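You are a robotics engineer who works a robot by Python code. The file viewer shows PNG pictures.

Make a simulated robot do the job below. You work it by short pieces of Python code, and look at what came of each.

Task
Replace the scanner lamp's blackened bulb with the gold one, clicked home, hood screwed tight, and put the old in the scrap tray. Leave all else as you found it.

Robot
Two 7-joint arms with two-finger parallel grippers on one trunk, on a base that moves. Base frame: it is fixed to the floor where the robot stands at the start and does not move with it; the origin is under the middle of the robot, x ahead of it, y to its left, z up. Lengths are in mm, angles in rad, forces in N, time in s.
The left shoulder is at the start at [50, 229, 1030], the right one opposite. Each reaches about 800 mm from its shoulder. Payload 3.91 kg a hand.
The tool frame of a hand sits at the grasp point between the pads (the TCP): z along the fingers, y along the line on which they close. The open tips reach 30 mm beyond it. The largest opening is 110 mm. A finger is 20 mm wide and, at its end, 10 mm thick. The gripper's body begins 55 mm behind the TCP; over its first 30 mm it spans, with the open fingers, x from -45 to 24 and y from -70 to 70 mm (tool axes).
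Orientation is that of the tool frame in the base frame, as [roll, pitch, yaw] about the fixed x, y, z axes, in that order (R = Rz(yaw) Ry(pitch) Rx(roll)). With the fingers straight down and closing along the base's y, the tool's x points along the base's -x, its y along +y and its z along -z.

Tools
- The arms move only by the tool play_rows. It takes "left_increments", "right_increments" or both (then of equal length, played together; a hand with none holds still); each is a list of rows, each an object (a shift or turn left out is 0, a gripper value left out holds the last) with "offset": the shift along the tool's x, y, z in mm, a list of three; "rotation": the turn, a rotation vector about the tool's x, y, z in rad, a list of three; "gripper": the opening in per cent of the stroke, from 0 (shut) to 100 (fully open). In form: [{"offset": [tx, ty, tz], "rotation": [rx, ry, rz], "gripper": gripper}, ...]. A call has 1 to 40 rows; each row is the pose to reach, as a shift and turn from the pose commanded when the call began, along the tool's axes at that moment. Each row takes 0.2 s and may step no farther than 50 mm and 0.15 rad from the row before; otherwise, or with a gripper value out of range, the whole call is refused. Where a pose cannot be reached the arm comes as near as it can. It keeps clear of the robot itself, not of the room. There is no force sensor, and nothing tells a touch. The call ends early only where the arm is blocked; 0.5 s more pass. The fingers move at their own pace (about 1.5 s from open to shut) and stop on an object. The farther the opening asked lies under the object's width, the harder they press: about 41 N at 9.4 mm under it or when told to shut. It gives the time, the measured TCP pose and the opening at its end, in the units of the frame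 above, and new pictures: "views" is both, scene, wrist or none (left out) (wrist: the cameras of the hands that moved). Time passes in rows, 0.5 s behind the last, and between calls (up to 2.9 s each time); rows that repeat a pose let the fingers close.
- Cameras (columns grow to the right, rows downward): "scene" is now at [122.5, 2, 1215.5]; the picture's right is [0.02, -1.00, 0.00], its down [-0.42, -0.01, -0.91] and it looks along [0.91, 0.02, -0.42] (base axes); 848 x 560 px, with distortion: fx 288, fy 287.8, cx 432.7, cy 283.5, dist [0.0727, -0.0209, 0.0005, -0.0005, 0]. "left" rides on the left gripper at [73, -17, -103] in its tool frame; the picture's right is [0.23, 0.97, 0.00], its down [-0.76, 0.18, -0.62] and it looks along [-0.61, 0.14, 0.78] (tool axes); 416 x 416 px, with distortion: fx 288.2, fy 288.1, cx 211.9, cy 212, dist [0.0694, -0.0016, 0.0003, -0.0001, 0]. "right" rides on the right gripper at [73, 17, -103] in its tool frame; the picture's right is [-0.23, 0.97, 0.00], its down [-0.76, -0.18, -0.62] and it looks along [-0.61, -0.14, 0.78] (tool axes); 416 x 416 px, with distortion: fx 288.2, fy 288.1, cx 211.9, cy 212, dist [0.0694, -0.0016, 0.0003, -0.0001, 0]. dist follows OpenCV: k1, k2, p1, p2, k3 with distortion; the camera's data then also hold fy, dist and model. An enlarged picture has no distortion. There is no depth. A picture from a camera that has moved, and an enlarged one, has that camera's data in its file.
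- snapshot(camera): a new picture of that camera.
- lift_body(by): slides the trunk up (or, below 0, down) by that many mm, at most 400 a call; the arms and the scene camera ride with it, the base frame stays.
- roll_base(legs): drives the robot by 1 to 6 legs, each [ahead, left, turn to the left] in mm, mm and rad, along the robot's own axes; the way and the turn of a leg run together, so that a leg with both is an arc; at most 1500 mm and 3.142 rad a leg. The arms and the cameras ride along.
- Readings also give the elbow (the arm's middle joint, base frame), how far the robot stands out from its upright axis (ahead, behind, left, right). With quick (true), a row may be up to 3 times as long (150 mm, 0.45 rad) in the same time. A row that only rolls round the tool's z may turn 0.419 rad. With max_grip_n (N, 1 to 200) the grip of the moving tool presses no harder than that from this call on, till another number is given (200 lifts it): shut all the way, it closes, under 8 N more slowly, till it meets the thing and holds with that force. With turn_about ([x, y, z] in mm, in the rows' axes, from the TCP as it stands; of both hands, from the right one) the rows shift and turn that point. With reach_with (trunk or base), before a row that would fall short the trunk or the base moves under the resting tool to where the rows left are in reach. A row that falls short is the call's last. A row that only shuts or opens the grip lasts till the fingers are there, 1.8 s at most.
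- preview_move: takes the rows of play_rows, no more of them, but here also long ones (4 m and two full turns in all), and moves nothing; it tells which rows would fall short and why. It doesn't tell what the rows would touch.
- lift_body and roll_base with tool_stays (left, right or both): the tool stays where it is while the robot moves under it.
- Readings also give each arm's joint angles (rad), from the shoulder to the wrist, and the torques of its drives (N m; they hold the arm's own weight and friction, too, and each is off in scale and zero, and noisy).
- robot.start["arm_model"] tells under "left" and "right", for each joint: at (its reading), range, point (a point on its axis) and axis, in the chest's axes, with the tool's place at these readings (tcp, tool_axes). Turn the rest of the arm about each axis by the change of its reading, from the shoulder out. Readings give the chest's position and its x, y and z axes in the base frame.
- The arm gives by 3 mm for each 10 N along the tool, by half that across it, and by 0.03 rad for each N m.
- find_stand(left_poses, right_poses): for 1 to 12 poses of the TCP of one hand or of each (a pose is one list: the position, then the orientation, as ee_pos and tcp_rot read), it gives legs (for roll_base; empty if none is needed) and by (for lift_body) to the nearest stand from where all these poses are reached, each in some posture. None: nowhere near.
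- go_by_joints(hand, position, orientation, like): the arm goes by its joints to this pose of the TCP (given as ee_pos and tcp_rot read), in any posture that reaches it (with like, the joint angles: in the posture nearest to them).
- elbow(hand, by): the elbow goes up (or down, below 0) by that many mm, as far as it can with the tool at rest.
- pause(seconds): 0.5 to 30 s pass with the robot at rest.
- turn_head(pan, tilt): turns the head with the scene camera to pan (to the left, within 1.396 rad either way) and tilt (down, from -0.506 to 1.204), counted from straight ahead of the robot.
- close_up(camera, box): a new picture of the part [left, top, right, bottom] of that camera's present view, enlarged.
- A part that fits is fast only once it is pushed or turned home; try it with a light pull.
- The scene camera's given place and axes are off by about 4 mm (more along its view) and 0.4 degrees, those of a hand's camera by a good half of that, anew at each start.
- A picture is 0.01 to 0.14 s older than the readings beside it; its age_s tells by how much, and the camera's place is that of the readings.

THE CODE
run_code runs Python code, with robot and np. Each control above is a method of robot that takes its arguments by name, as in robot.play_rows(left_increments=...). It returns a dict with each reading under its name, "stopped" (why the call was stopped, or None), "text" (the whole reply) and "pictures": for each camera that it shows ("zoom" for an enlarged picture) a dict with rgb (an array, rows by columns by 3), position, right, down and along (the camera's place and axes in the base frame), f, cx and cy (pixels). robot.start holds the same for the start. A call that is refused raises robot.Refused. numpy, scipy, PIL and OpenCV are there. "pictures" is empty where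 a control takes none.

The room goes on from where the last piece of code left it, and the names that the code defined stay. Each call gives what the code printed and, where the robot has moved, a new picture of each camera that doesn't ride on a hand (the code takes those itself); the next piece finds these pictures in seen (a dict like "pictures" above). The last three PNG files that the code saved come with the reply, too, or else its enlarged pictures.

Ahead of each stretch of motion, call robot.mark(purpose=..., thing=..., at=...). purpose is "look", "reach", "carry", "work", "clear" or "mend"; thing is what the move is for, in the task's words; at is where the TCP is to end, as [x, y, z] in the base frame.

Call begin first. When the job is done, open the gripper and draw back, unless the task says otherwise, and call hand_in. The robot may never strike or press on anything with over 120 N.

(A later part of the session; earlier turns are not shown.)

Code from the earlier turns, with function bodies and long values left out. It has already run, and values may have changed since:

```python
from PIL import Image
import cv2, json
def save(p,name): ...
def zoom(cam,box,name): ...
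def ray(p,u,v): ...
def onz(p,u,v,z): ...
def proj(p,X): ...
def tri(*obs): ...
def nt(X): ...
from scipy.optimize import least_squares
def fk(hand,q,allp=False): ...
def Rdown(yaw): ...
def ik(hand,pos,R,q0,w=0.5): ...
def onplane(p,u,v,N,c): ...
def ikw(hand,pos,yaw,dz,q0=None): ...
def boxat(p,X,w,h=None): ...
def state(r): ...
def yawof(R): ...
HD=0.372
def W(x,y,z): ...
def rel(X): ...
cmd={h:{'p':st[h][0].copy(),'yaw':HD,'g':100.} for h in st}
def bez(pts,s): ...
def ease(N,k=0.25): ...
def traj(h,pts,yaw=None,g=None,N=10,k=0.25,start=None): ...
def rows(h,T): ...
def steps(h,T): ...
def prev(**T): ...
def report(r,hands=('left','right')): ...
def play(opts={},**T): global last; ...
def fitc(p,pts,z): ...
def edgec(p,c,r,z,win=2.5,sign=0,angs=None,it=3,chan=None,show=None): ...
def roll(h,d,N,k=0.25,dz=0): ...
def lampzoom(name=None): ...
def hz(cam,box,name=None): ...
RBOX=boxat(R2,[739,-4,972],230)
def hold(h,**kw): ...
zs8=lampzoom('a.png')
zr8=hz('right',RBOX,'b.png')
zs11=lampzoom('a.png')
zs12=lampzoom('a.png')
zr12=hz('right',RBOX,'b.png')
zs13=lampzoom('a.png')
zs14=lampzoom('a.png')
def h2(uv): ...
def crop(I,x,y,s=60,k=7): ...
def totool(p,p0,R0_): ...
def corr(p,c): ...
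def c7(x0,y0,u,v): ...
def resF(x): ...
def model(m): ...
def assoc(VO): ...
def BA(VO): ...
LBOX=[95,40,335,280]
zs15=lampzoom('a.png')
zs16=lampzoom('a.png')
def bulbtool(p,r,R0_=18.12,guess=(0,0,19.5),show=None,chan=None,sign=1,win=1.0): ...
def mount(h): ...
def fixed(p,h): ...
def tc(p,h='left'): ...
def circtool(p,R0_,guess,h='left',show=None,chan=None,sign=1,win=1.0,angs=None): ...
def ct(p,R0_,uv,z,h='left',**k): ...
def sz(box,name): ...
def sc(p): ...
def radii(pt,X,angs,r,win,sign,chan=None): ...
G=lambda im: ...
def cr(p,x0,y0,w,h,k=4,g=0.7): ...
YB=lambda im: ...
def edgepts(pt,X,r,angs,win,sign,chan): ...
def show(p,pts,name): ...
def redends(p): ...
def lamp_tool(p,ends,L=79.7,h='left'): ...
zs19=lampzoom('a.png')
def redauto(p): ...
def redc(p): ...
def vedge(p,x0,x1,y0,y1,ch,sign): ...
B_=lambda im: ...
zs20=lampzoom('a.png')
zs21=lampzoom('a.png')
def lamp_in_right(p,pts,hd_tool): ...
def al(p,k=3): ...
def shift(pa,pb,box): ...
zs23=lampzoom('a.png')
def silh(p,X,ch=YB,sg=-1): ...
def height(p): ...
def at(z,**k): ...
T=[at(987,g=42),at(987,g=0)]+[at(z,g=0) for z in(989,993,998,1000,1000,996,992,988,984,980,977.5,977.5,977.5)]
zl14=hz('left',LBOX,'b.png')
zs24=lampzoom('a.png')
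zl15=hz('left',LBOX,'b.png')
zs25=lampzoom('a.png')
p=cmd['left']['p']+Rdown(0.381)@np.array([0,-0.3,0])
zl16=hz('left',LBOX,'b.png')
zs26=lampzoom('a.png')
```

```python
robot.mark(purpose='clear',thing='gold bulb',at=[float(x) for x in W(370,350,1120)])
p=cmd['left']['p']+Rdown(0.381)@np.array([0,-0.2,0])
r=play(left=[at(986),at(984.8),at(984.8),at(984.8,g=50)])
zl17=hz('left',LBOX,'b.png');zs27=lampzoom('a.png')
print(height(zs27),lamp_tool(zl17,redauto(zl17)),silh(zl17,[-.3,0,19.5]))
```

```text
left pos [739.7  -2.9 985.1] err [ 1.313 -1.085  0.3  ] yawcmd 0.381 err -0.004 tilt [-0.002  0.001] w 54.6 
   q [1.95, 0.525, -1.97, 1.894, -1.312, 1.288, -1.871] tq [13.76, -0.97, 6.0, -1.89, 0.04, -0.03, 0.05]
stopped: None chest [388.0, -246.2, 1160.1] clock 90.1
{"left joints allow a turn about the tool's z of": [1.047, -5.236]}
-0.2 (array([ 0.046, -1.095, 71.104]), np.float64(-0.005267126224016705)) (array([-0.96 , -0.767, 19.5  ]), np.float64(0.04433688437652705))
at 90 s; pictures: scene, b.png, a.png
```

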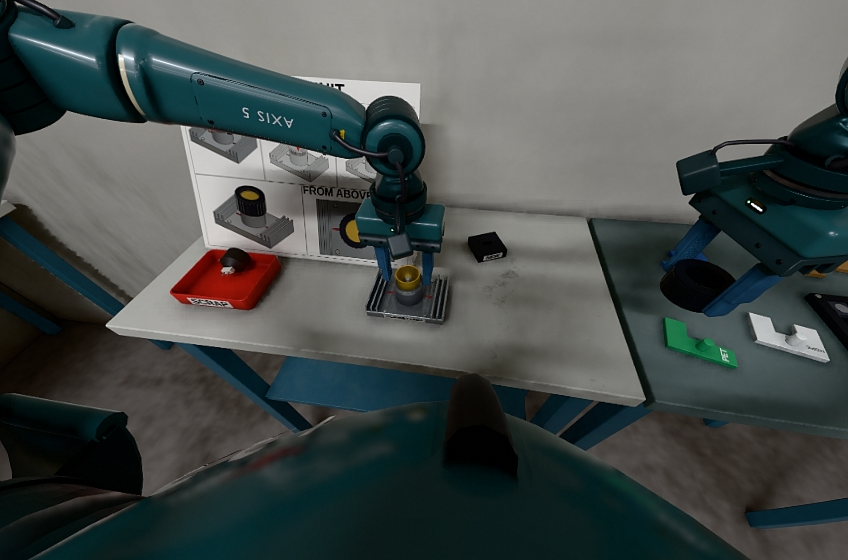

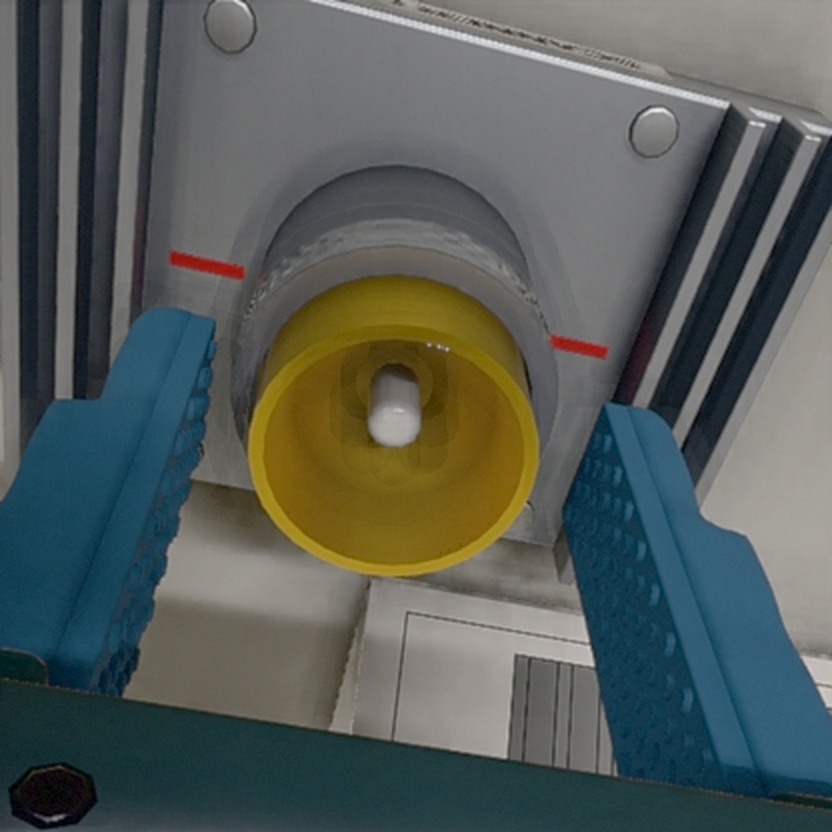

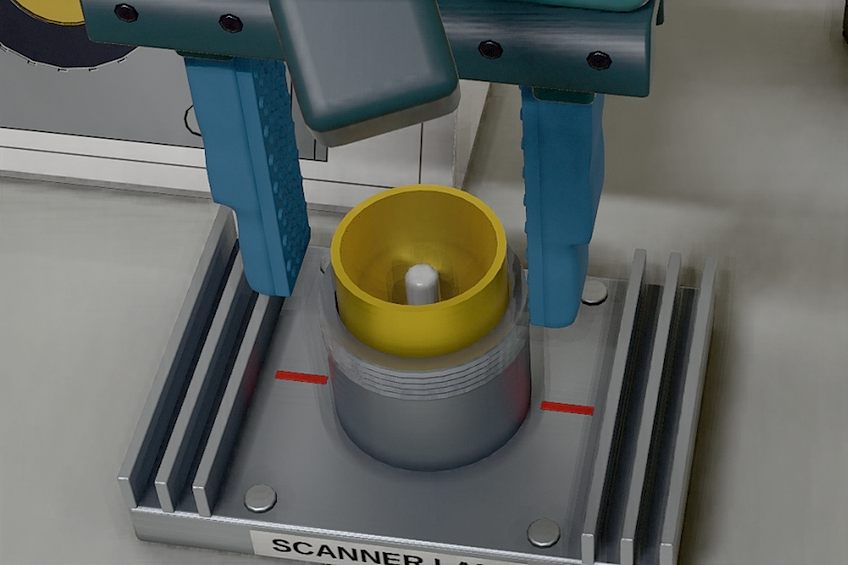

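```python
T=traj('left',[[p[0],p[1],1080],W(400,200,1110),W(370,350,1120)],yaw=HD,g=100,N=11,k=0.3)
r=play(left=T)
zs28=lampzoom('c.png');print('bulb height',height(zs28))
robot.mark(purpose='carry',thing='hood onto the lamp',at=[740,-3.5,984])
hp=np.array([740.6,-3.2,1014.])
TR=traj('right',[W(405,0,1062),[hp[0],hp[1],1060],hp],N=12,k=0.3)
print(np.array([rel(w['p']) for w in TR]))
if height(zs28)<0.4:
    r=play(right=TR)
    zr14=hz('right',RBOX,'b.png');zs29=lampzoom('a.png')
```

```text
left pos [ 605.7  213.9 1119.3] err [ 0.225 -0.848 -0.7  ] yawcmd 0.372 err 0.003 tilt [0.001 0.003] w 108.0 
   q [2.297, 1.271, -1.899, 1.962, -1.237, 1.831, -2.438] tq [8.4, -5.93, 5.81, -1.63, 0.03, 0.09, 0.08]
stopped: None chest [388.7, -244.8, 1157.7] clock 92.7
{"left joints allow a turn about the tool's z of": [0.524, -5.411]}
bulb height -0.02
[[ 385.891 -248.448 1060.087]
 [ 387.656 -225.789 1060.243]
 [ 390.328 -192.023 1060.42 ]
 [ 393.564 -152.046 1060.494]
 [ 396.885 -112.076 1060.32 ]
 [ 400.304  -72.12  1059.733]
 [ 403.837  -32.189 1058.438]
 [ 407.503    7.665 1055.853]
 [ 411.323   47.219 1050.551]
 [ 414.611   79.275 1040.477]
 [ 416.389   95.483 1025.245]
 [ 416.663   97.844 1014.   ]]
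right pos [ 738.4   -5.  1013.3] err [-2.2 -1.8 -0.7] yawcmd -0.924 err -0.002 tilt [-0.002 -0.002] w 56.3 
   q [1.855, -0.054, -1.763, 1.401, -1.251, 1.421, -0.438] tq [15.04, 0.2, 5.53, -2.78, -0.02, -0.29, 0.28]
stopped: None chest [388.8, -245.6, 1159.9] clock 95.5
{"right joints allow a turn about the tool's z of": [3.84, -2.443]}
at 96 s; pictures: scene, c.png, b.png, a.png
```

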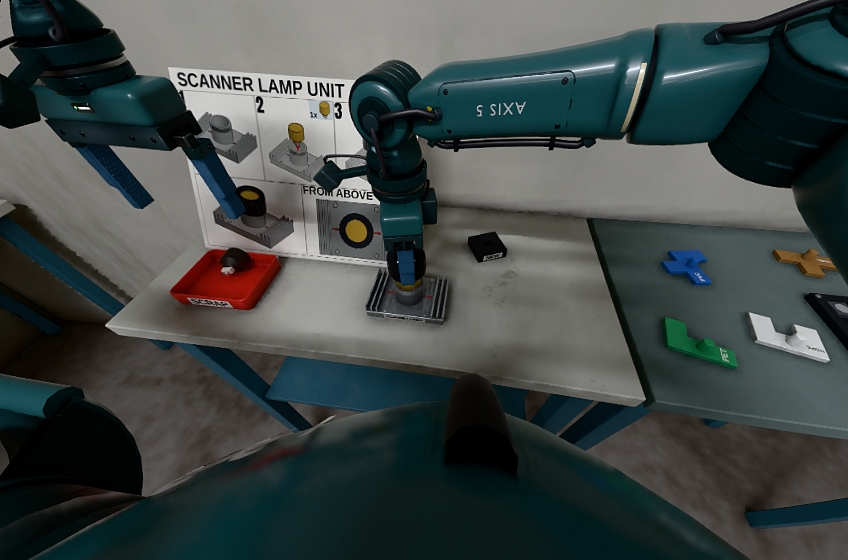

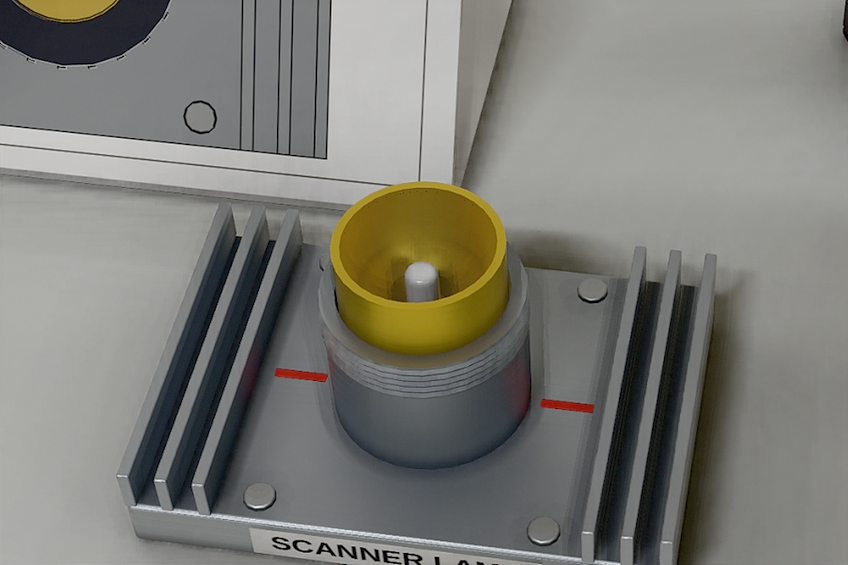

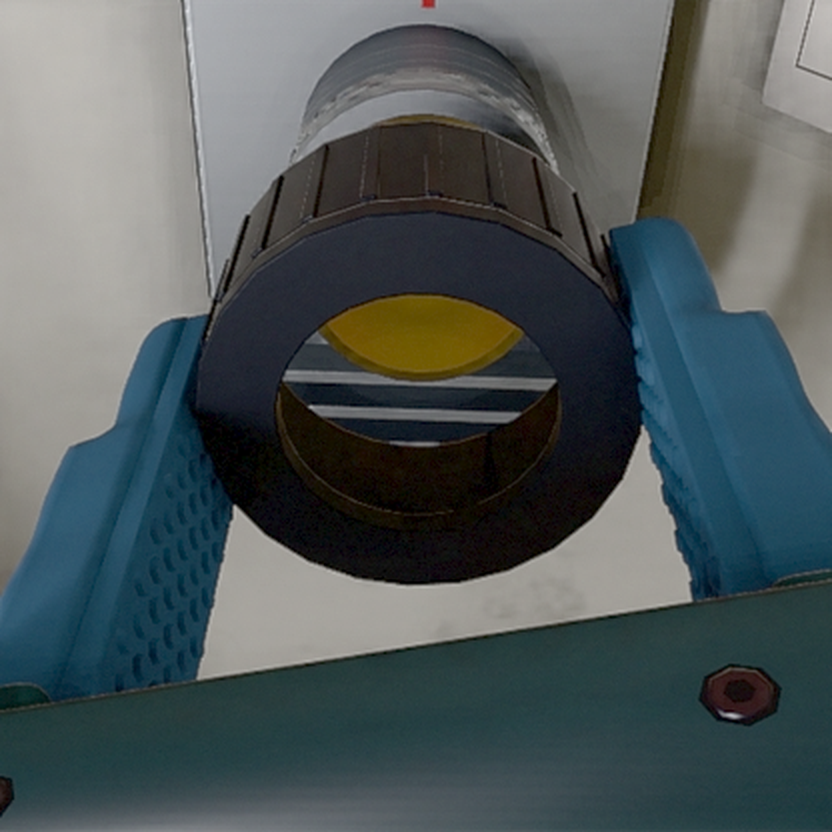

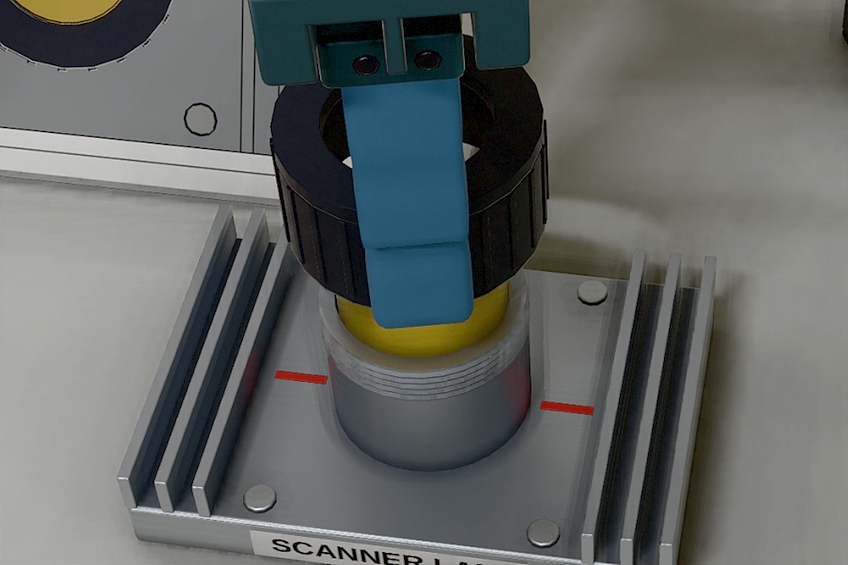

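```python
zr15=hz('right',[100,0,320,220],'b.png')
pt=tc(zr15,'right')
def barrel(p,zred,guess=(0.5,0.3)):
    pt=tc(p,'right');X=np.array([*guess,zred])
    for _ in range(3):
        a,ra=edgepts(pt,X,24,np.radians(np.r_[-45:72:4]),1.8,1,None)
        s=least_squares(lambda y:[np.linalg.norm(onz(pt,*q,zred)[:2]-y)-24 for q in a],X[:2],loss='soft_l1',f_scale=.1);X[:2]=s.x
    return X,np.median(np.abs(s.fun))
print(barrel(zr8,66.6),barrel(zr12,72.9),barrel(zr15,99.8))
print(ct(zr14,18.2,(419,413),3.4,h='right',sign=0))
```

```text
(array([ 1.271,  0.444, 66.6  ]), np.float64(0.08389471997330133)) (array([ 0.718,  1.069, 72.9  ]), np.float64(0.04664553367445201)) (array([ 0.855,  0.967, 99.8  ]), np.float64(0.04685921898300549))
(array([-2.771, -0.737, 12.903]), np.float64(0.369), 70)
at 96 s; pictures: b.png
```

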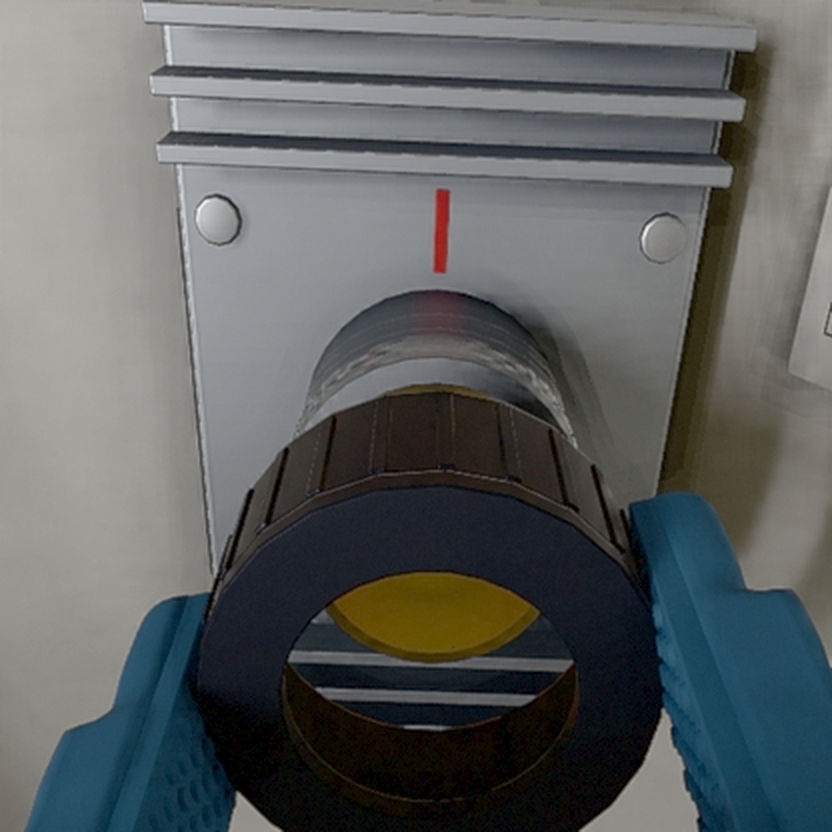

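```python
p=cmd['right']['p']+Rdown(cmd['right']['yaw'])@np.array([0,0.8,0]);print(p)
T=[hold('right',p=np.array([p[0],p[1],z])) for z in(1008,999,991,986,983.5,982.2)]
r=play(right=T)
zr16=hz('right',RBOX,'b.png');zs30=lampzoom('a.png')
print(barrel(zr16,69.8))
```

```text
[ 741.238   -2.718 1014.   ]
right pos [740.1  -4.2 987.7] err [-1.138 -1.482  5.5  ] yawcmd -0.924 err -0.006 tilt [-0.006  0.004] w 56.3 
   q [1.815, -0.061, -1.808, 1.401, -1.276, 1.368, -0.44] tq [9.46, -2.08, 3.29, -1.75, 0.02, -1.07, 0.26]
stopped: None chest [388.5, -246.4, 1161.4] clock 96.8
{"right joints allow a turn about the tool's z of": [3.665, -2.443]}
(array([ 2.217,  0.148, 69.8  ]), np.float64(0.04651641648831095))
at 97 s; pictures: scene, b.png, a.png
```

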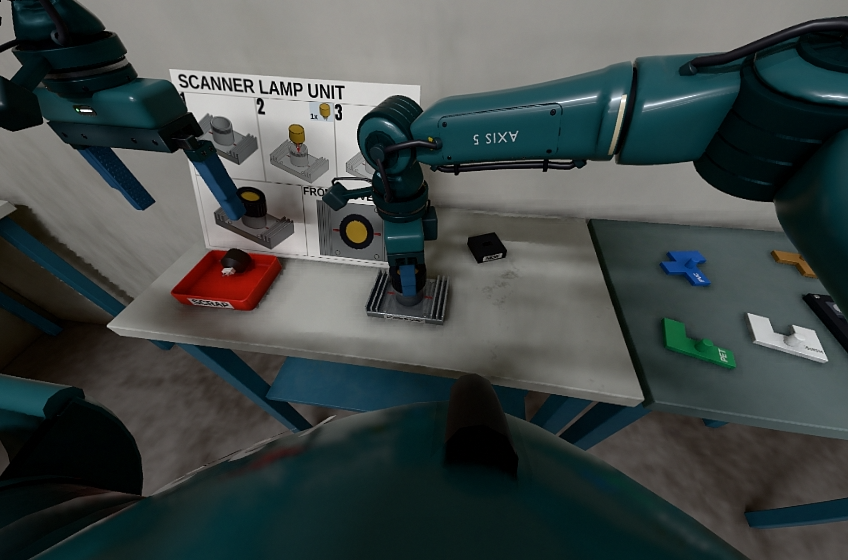

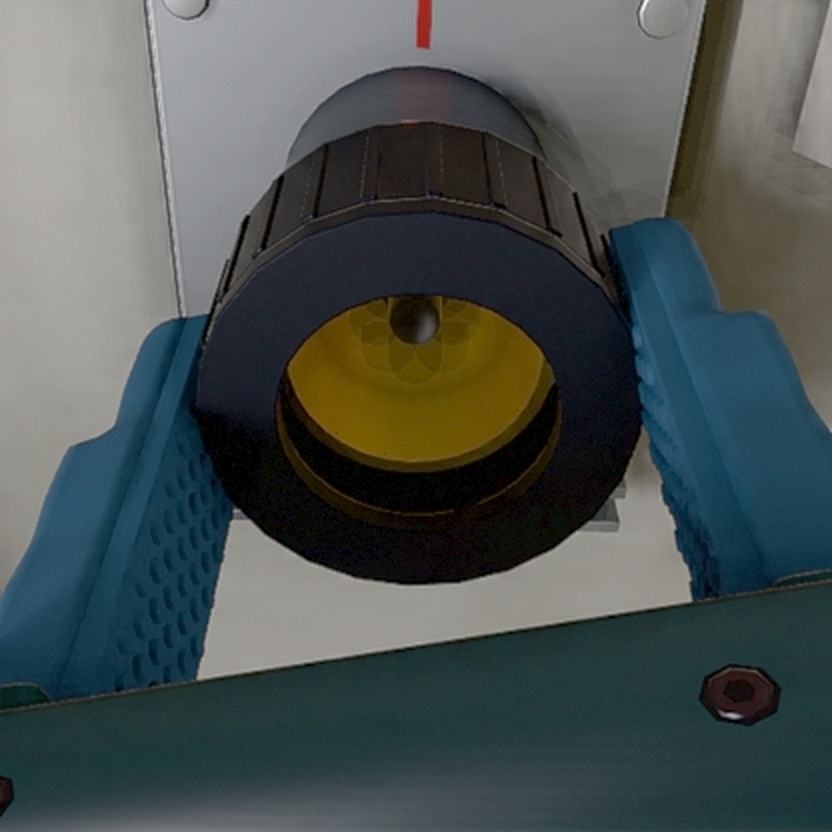

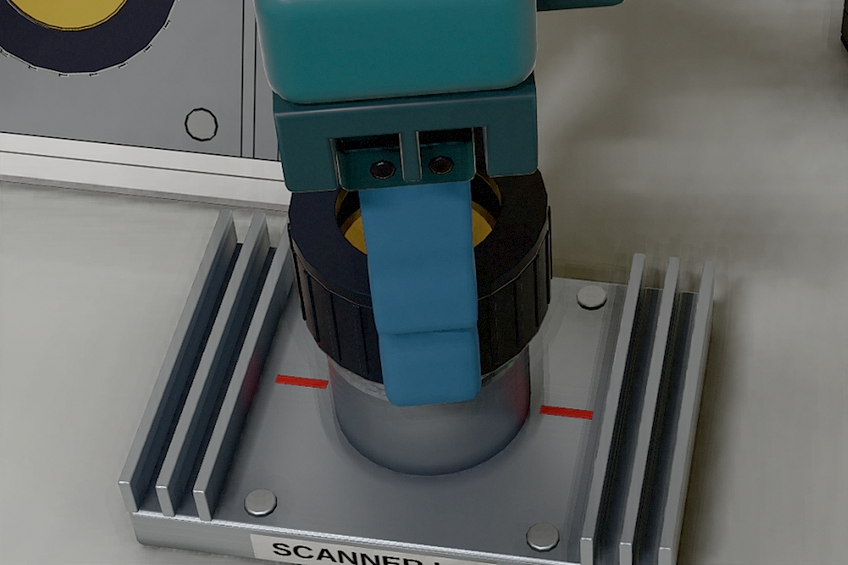

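```python
zr17=hz('right',[100,0,320,220],'b.png')
def rivc(p,uv,rad=14):
    return uv
print(lamp_in_right(zr15,np.array([h2(x) for x in[(443,190),(440,272),(218,219),(663,238)]]),-0.924-.379))
print(lamp_in_right(zr16,np.array([h2(x) for x in[(423,47),(662,15),(185,-3)]]),-0.924-.379))
def al2(p,k=2):
    rc=[c for c in redc(p) if c[1]>300];m=np.array(rc[-1][:2])
    M_=np.array([[k,0,-(m[0]-300)*k],[0,k,-(m[1]-260)*k]],float)
    return cv2.warpAffine((255*(p['rgb']/255.)**0.5).astype('uint8'),M_,(310*k,330*k),flags=cv2.INTER_CUBIC)
I=np.vstack([np.hstack([al2(zs8),al2(zs12)]),np.hstack([al2(zs11),al2(zs30)])])
Image.fromarray(I).save('a.png')
```

```text
(array([ 0.831,  0.959, 99.269, -1.306]), np.float64(0.5410162512934562))
(array([ 0.725, -0.122, 73.672, -1.309]), np.float64(0.7740957784681939))
at 97 s; pictures: b.png, a.png
```

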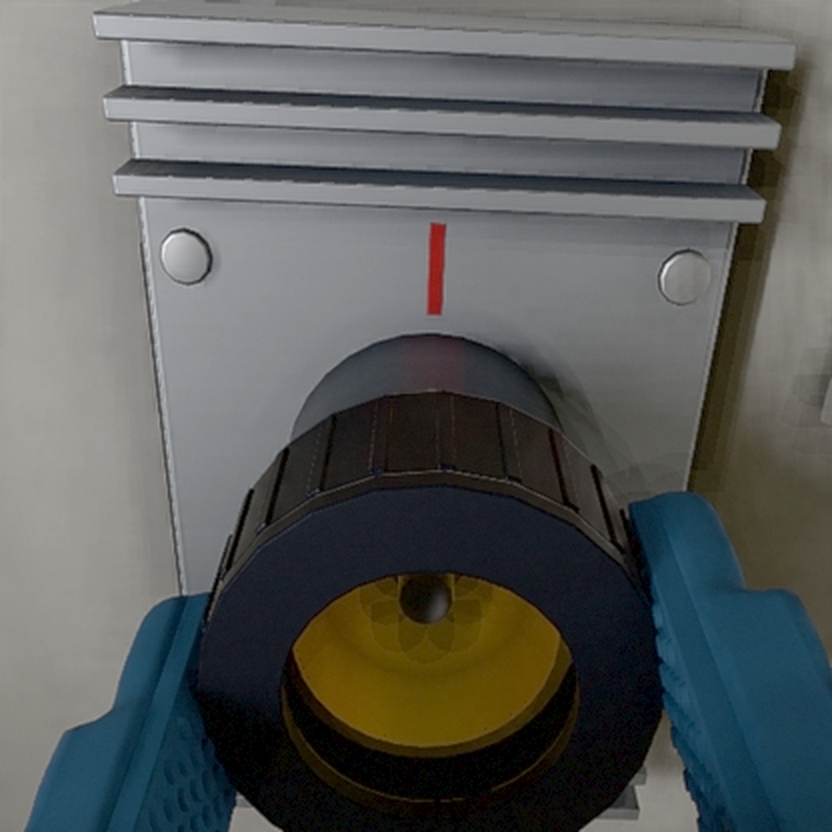

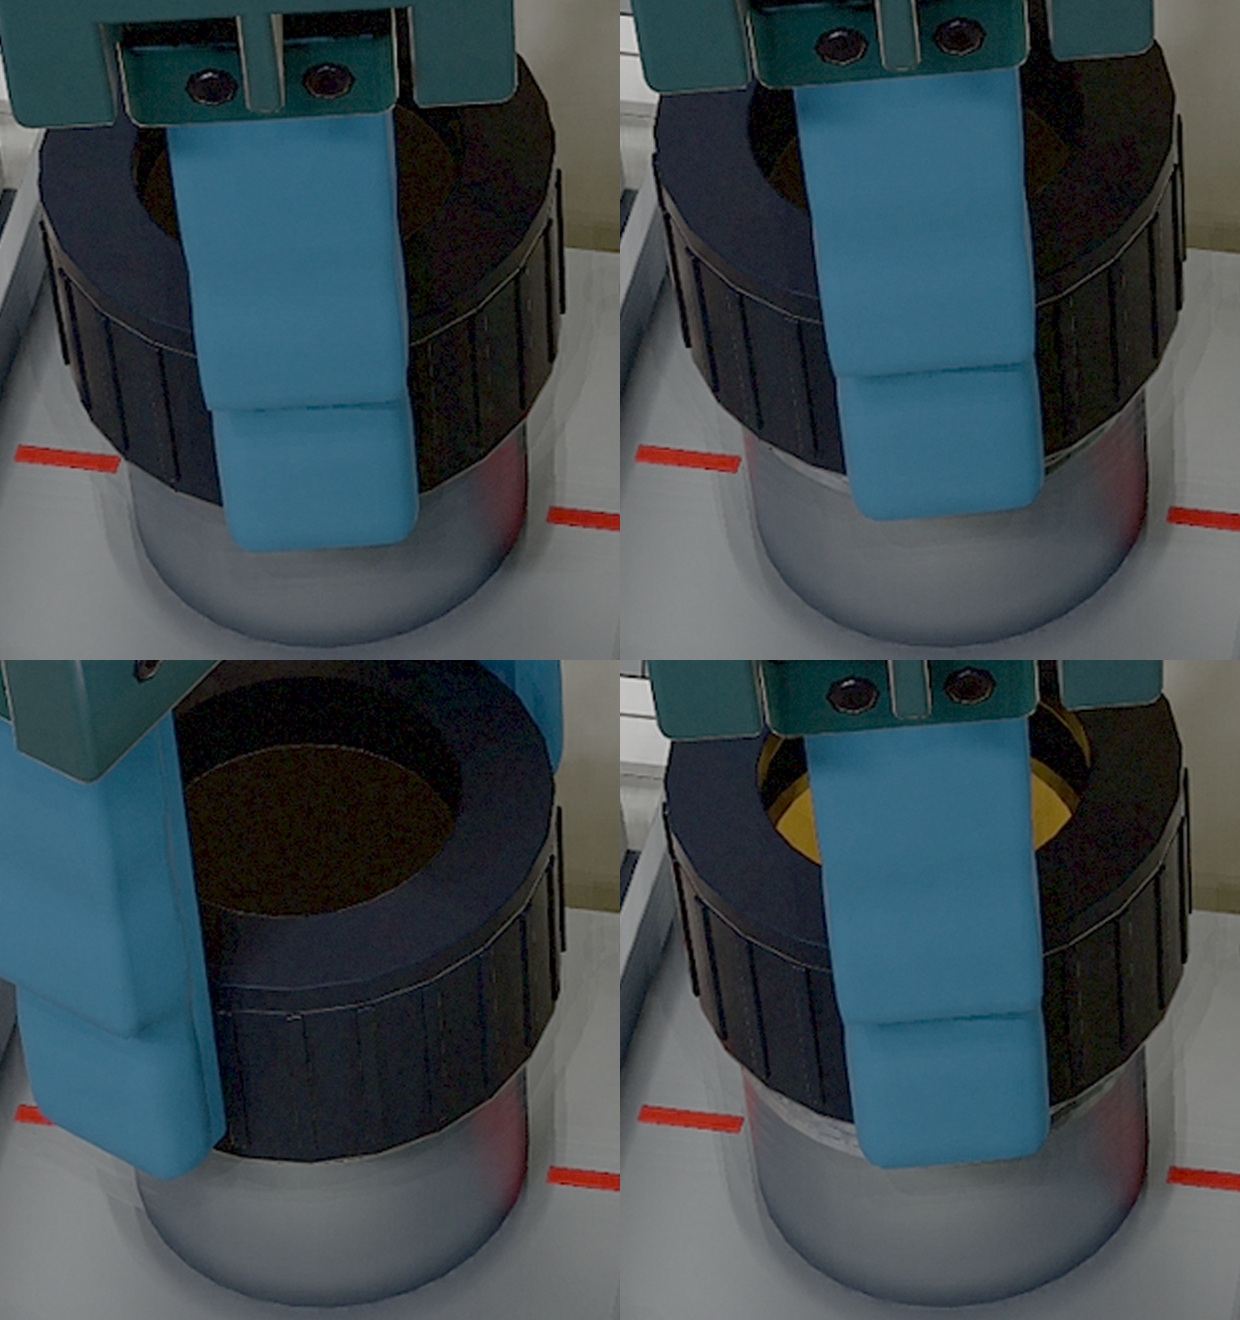

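```python
robot.mark(purpose='work',thing='hood, screw on',at=[740,-3.5,983])
a=hold('right',p=np.array([740.7,-3.1,984.5]))
T=[a]+traj('right',[[740.2,-3.4,983.3]],yaw=a['yaw']-3.3,N=13,k=0.25,start=a)
print(steps('right',T))
r=play(right=T)
zr18=hz('right',RBOX,'b.png');zs31=lampzoom('a.png')
```

```text
(np.float64(2.3928844036771086), np.float64(0.30930064888248054))
right pos [739.8  -3.6 981.9] err [-0.4 -0.2 -1.4] yawcmd -4.224 err 0.002 tilt [ 0.003 -0.001] w 56.1 
   q [2.101, -0.192, -2.161, 1.41, -0.857, 1.079, 2.702] tq [15.24, 1.1, 4.17, -6.29, 0.15, 0.12, 0.27]
stopped: None chest [388.1, -246.2, 1161.2] clock 100.0
{"right joints allow a turn about the tool's z of": [0.524, -5.76]}
at 100 s; pictures: scene, b.png, a.png
```

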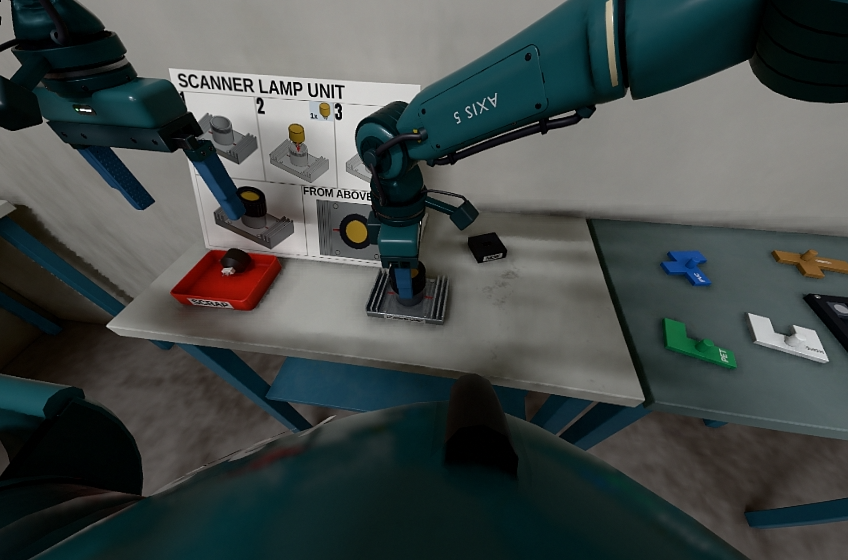

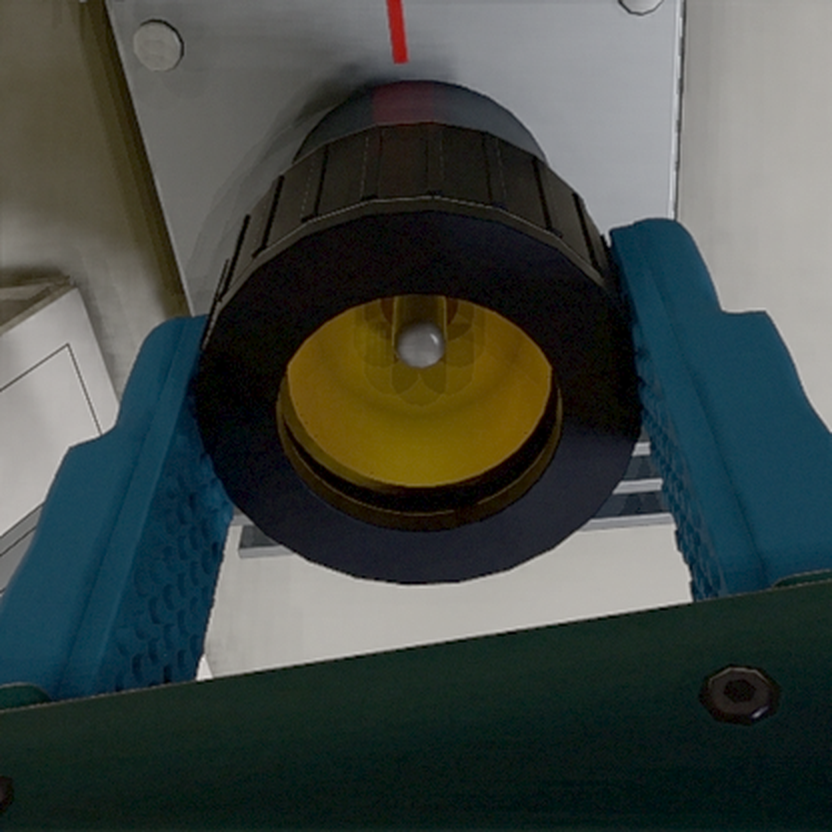

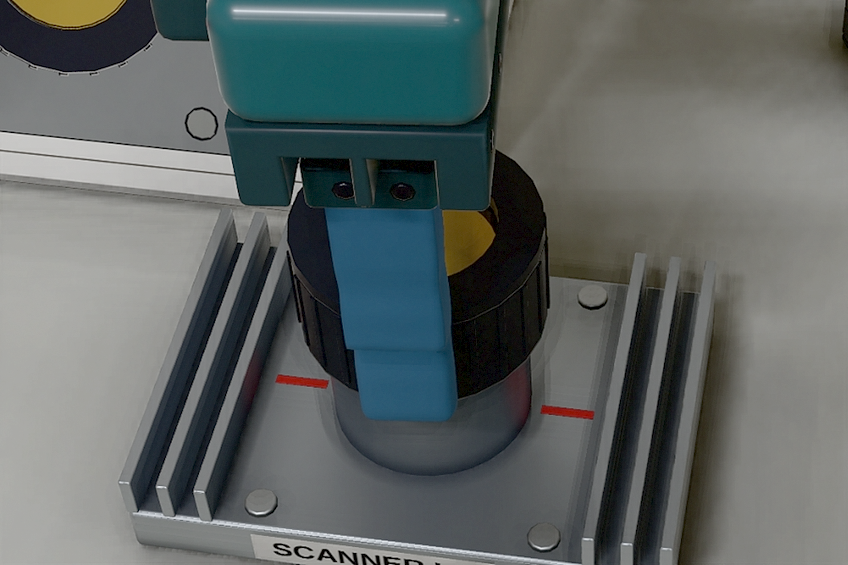

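```python
print(lamp_in_right(zr18,np.array([h2(x) for x in[(401,62),(157,45),(640,-10)]]),cmd['right']['yaw']-.379))
def stroke(z,turn,back=5.655,dz=None,N=16):
    p=np.array([740.0,-3.6,z])
    a=hold('right',p=p);b=hold('right',p=p,g=63)
    T=[a,b]+traj('right',[p],yaw=b['yaw']+back,N=16,k=0.15,start=b)
    c=dict(T[-1],g=0);T+=[c]
    T+=traj('right',[p-[0,0,turn/np.pi+0.3 if dz is None else dz]],yaw=c['yaw']-turn,N=N,k=0.15,start=c)
    print(steps('right',T),len(T));return T
r=play(right=stroke(982.2,5.655))
zr19=hz('right',RBOX,'b.png');zs32=lampzoom('a.png')
```

```text
(array([ 0.12 , -0.112, 69.037, -4.592]), np.float64(0.4213237005152166))
(np.float64(1.1357816691599747), np.float64(0.3963785046728976)) 35
right pos [739.9  -5.1 981.5] err [-0.1 -1.5  1.4] yawcmd -4.224 err -0.004 tilt [0.001 0.001] w 56.7 
   q [2.08, -0.18, -2.142, 1.414, -0.89, 1.089, 2.724] tq [13.26, -0.38, 4.63, -3.92, 0.32, -0.63, 0.31]
stopped: None chest [388.1, -246.5, 1160.9] clock 108.1
{"right joints allow a turn about the tool's z of": [0.349, -5.76]}
at 108 s; pictures: scene, b.png, a.png
```

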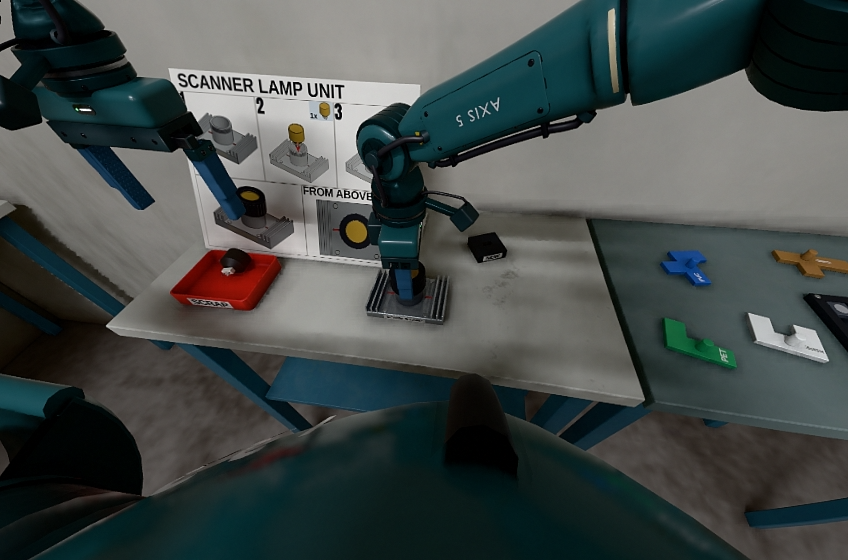

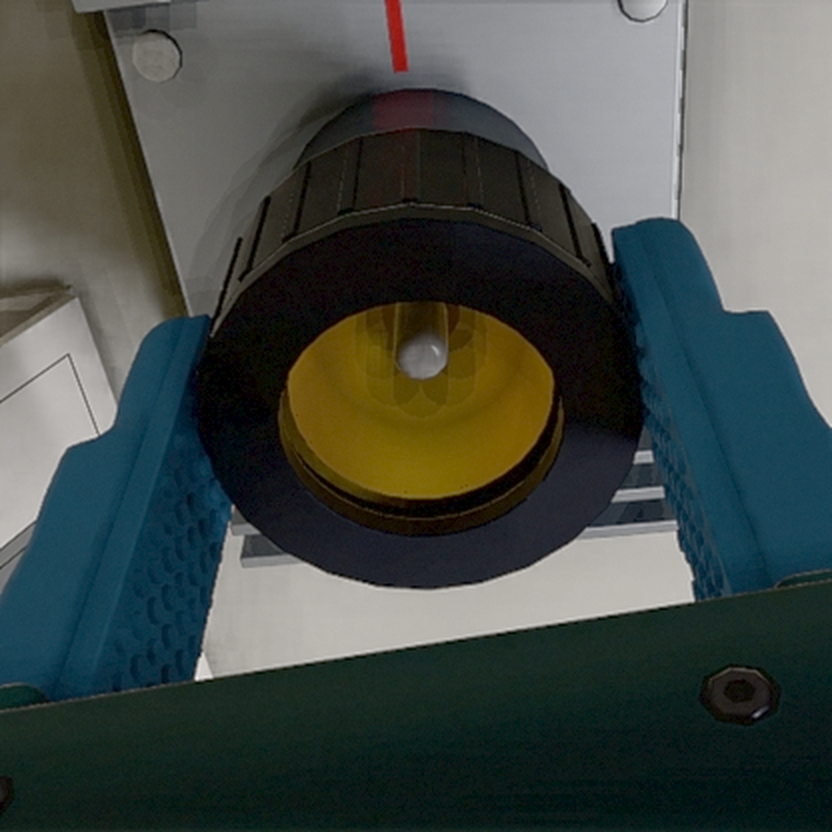

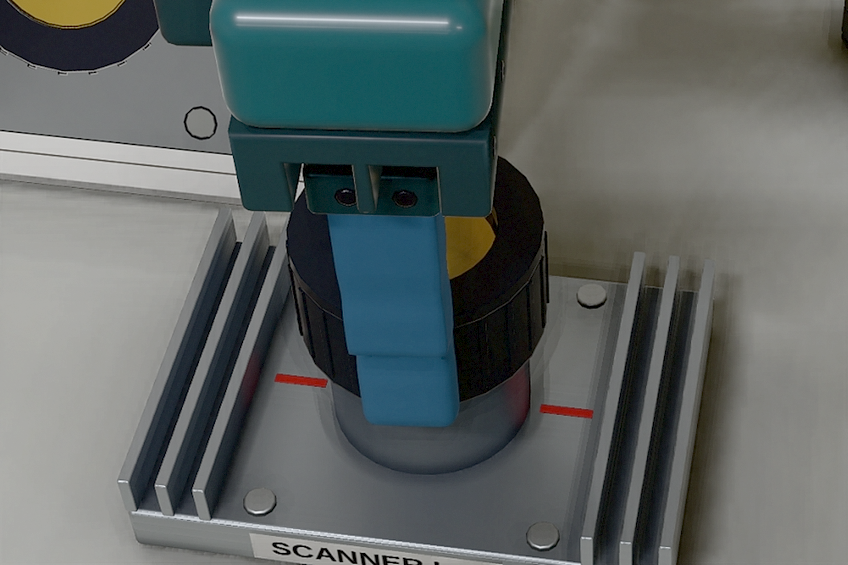

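```python
print(lamp_in_right(zr19,np.array([h2(x) for x in[(401,71),(157,56),(643,-2)]]),cmd['right']['yaw']-.379),ct(zr19,18.2,(421,418),4,h='right',sign=-1,chan=G,angs=np.radians(np.r_[-180:180:5])))
r=play(right=stroke(980.5,5.655))
zr20=hz('right',RBOX,'b.png');zs33=lampzoom('a.png')
```

```text
(array([-0.756,  0.021, 66.96 , -4.598]), np.float64(0.08450098273834783)) (array([-3.497, -0.752, 12.392]), np.float64(0.435), 72)
(np.float64(0.40004240636926625), np.float64(0.3963785046728976)) 35
right pos [740.   -4.3 980.6] err [ 0.  -0.7  2.2] yawcmd -4.224 err -0.002 tilt [0.002 0.004] w 56.7 
   q [2.065, -0.171, -2.126, 1.415, -0.916, 1.098, 2.737] tq [12.69, -0.12, 3.86, -2.88, 0.42, 0.07, 0.27]
stopped: None chest [388.4, -245.8, 1159.5] clock 116.2
{"right joints allow a turn about the tool's z of": [0.349, -5.76]}
at 116 s; pictures: scene, b.png, a.png
```

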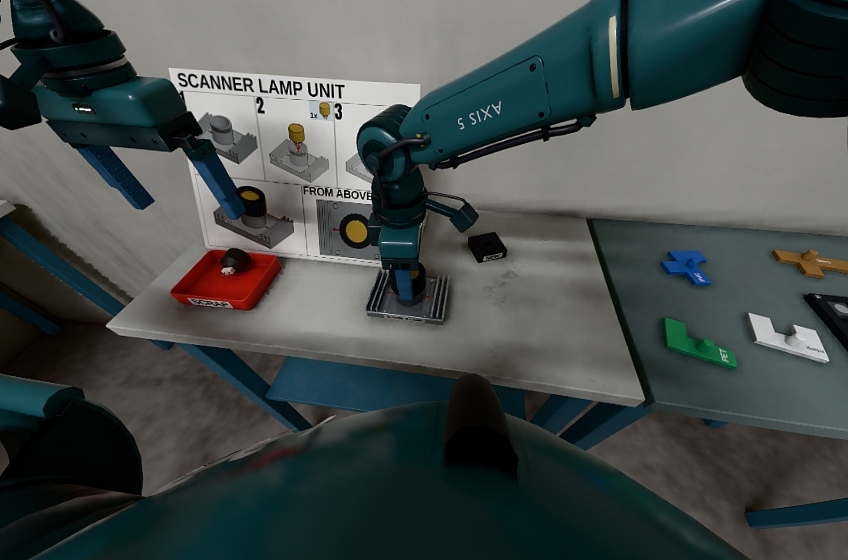

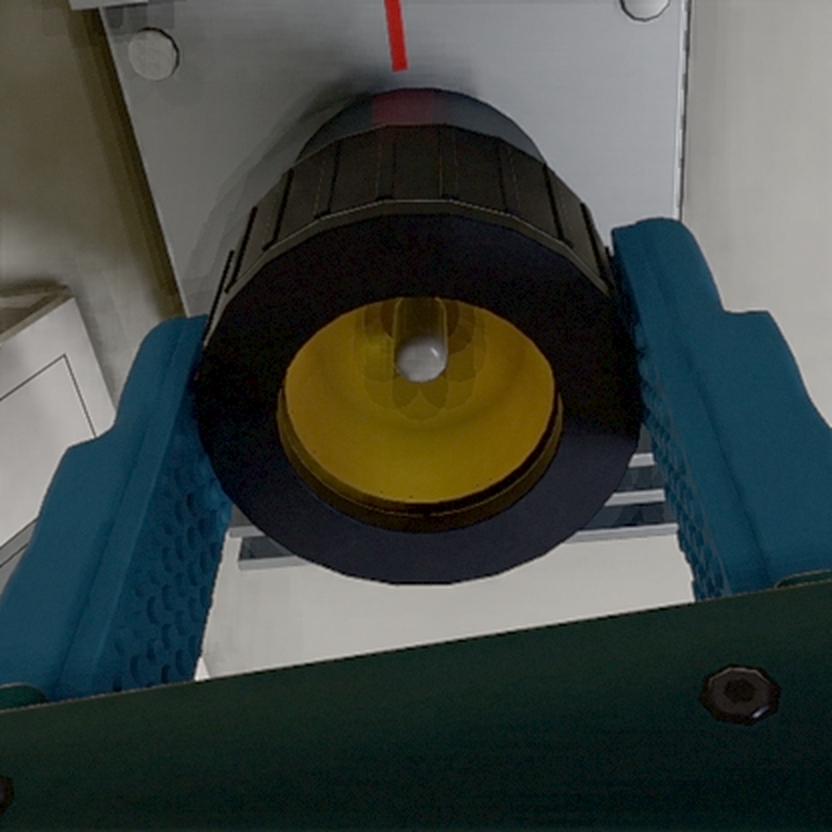

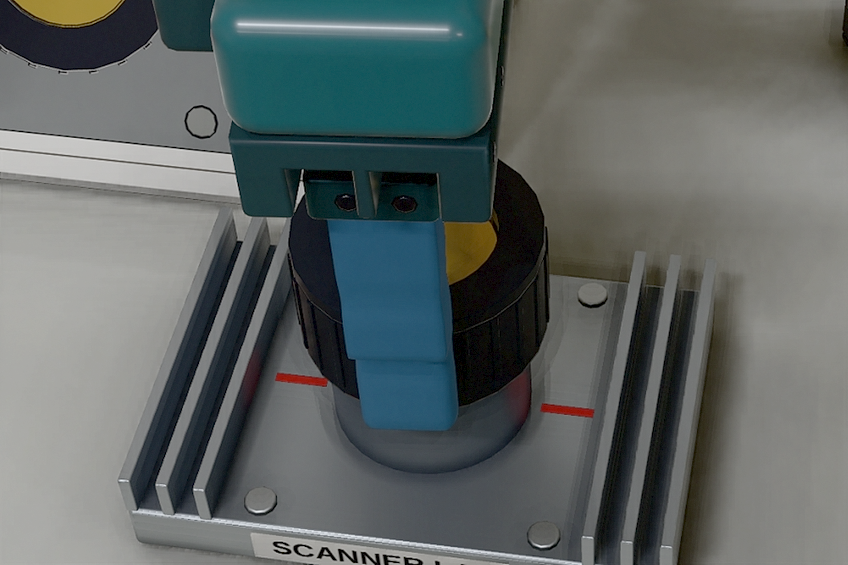

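```python
T=stroke(979.3,4.2,N=13,dz=1.4)
T+=[dict(T[-1],yaw=T[-1]['yaw']-d,p=T[-1]['p']-[0,0,d/np.pi]) for d in(0.1,0.2,0.3,0.4,0.5)]
r=play(right=T)
zr21=hz('right',RBOX,'b.png');zs34=lampzoom('a.png')
```

```text
(np.float64(0.9000424063692662), np.float64(0.3963785046728976)) 32
right pos [738.6  -3.7 977.9] err [-1.4   -0.1    0.159] yawcmd -3.269 err 0.014 tilt [0.003 0.002] w 56.6 
   q [1.953, -0.119, -1.998, 1.415, -1.091, 1.199, 1.841] tq [14.77, 1.13, 3.61, -4.67, 0.16, 0.64, 0.71]
stopped: None chest [387.7, -246.4, 1161.9] clock 124.8
{"right joints allow a turn about the tool's z of": [1.396, -4.887]}
at 125 s; pictures: scene, b.png, a.png
```

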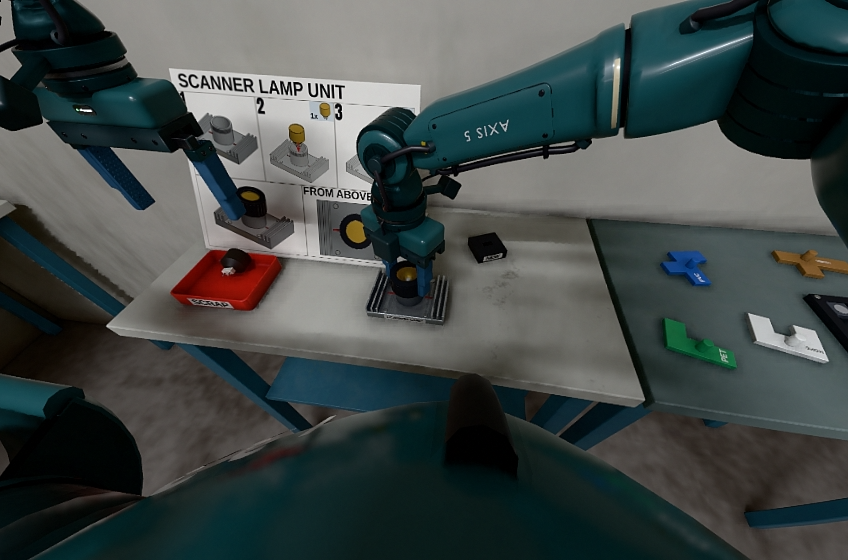

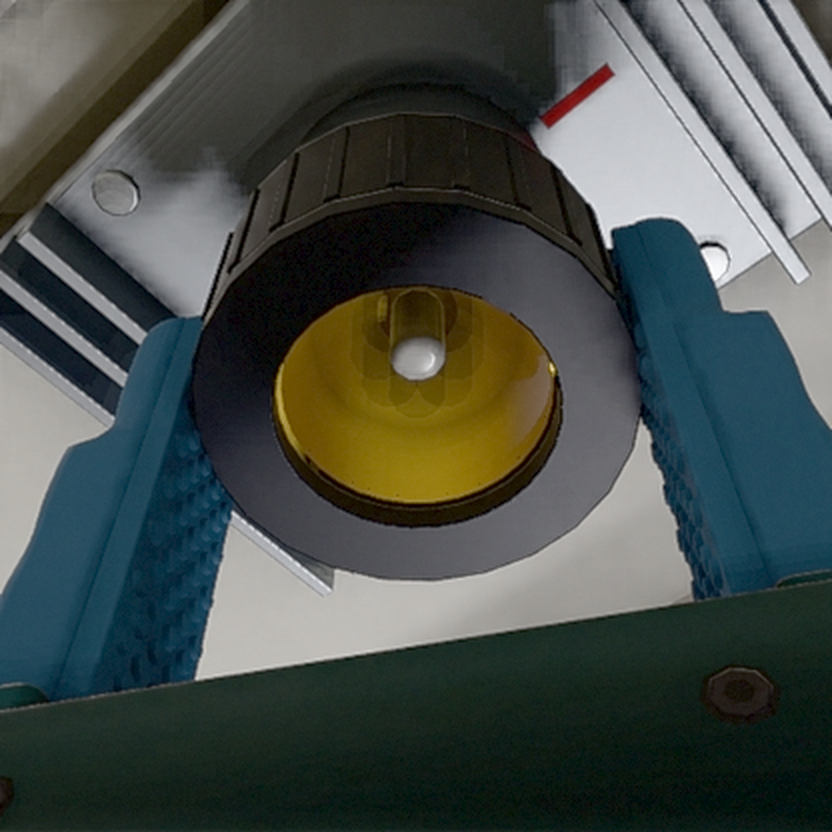

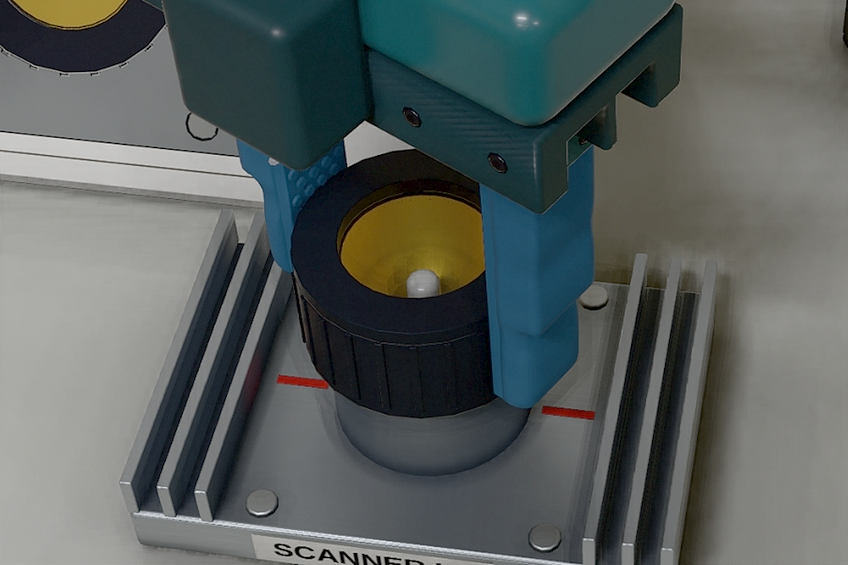

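```python
r=play(right=[hold('right',yaw=cmd['right']['yaw']-d) for d in(0.05,0.10,0.15,0.15)])
zr22=hz('right',RBOX,'b.png');zs35=lampzoom('a.png')
def ribs(p):
    rc=[c for c in redc(p) if c[1]>300];m=np.array(rc[0][:2]);k=3
    M_=np.array([[k,0,-(m[0]-10)*k],[0,k,-(m[1]-75)*k]],float)
    return cv2.warpAffine((255*np.clip(p['rgb']/255.*2.5,0,1)**0.6).astype('uint8'),M_,(260*k,125*k),flags=cv2.INTER_CUBIC)
Image.fromarray(np.vstack([ribs(zs15 if False else zs34),ribs(zs35)])).save('c.png')
```

```text
right pos [738.2  -2.8 977.5] err [-1.8    0.8   -0.241] yawcmd -3.419 err 0.036 tilt [ 0.001 -0.001] w 56.6 
   q [1.963, -0.124, -2.011, 1.414, -1.073, 1.19, 1.965] tq [16.03, 2.4, 3.59, -5.55, 0.24, 0.43, 1.29]
stopped: None chest [387.7, -246.4, 1161.8] clock 125.8
{"right joints allow a turn about the tool's z of": [1.222, -5.061]}
at 126 s; pictures: scene, b.png, a.png, c.png
```

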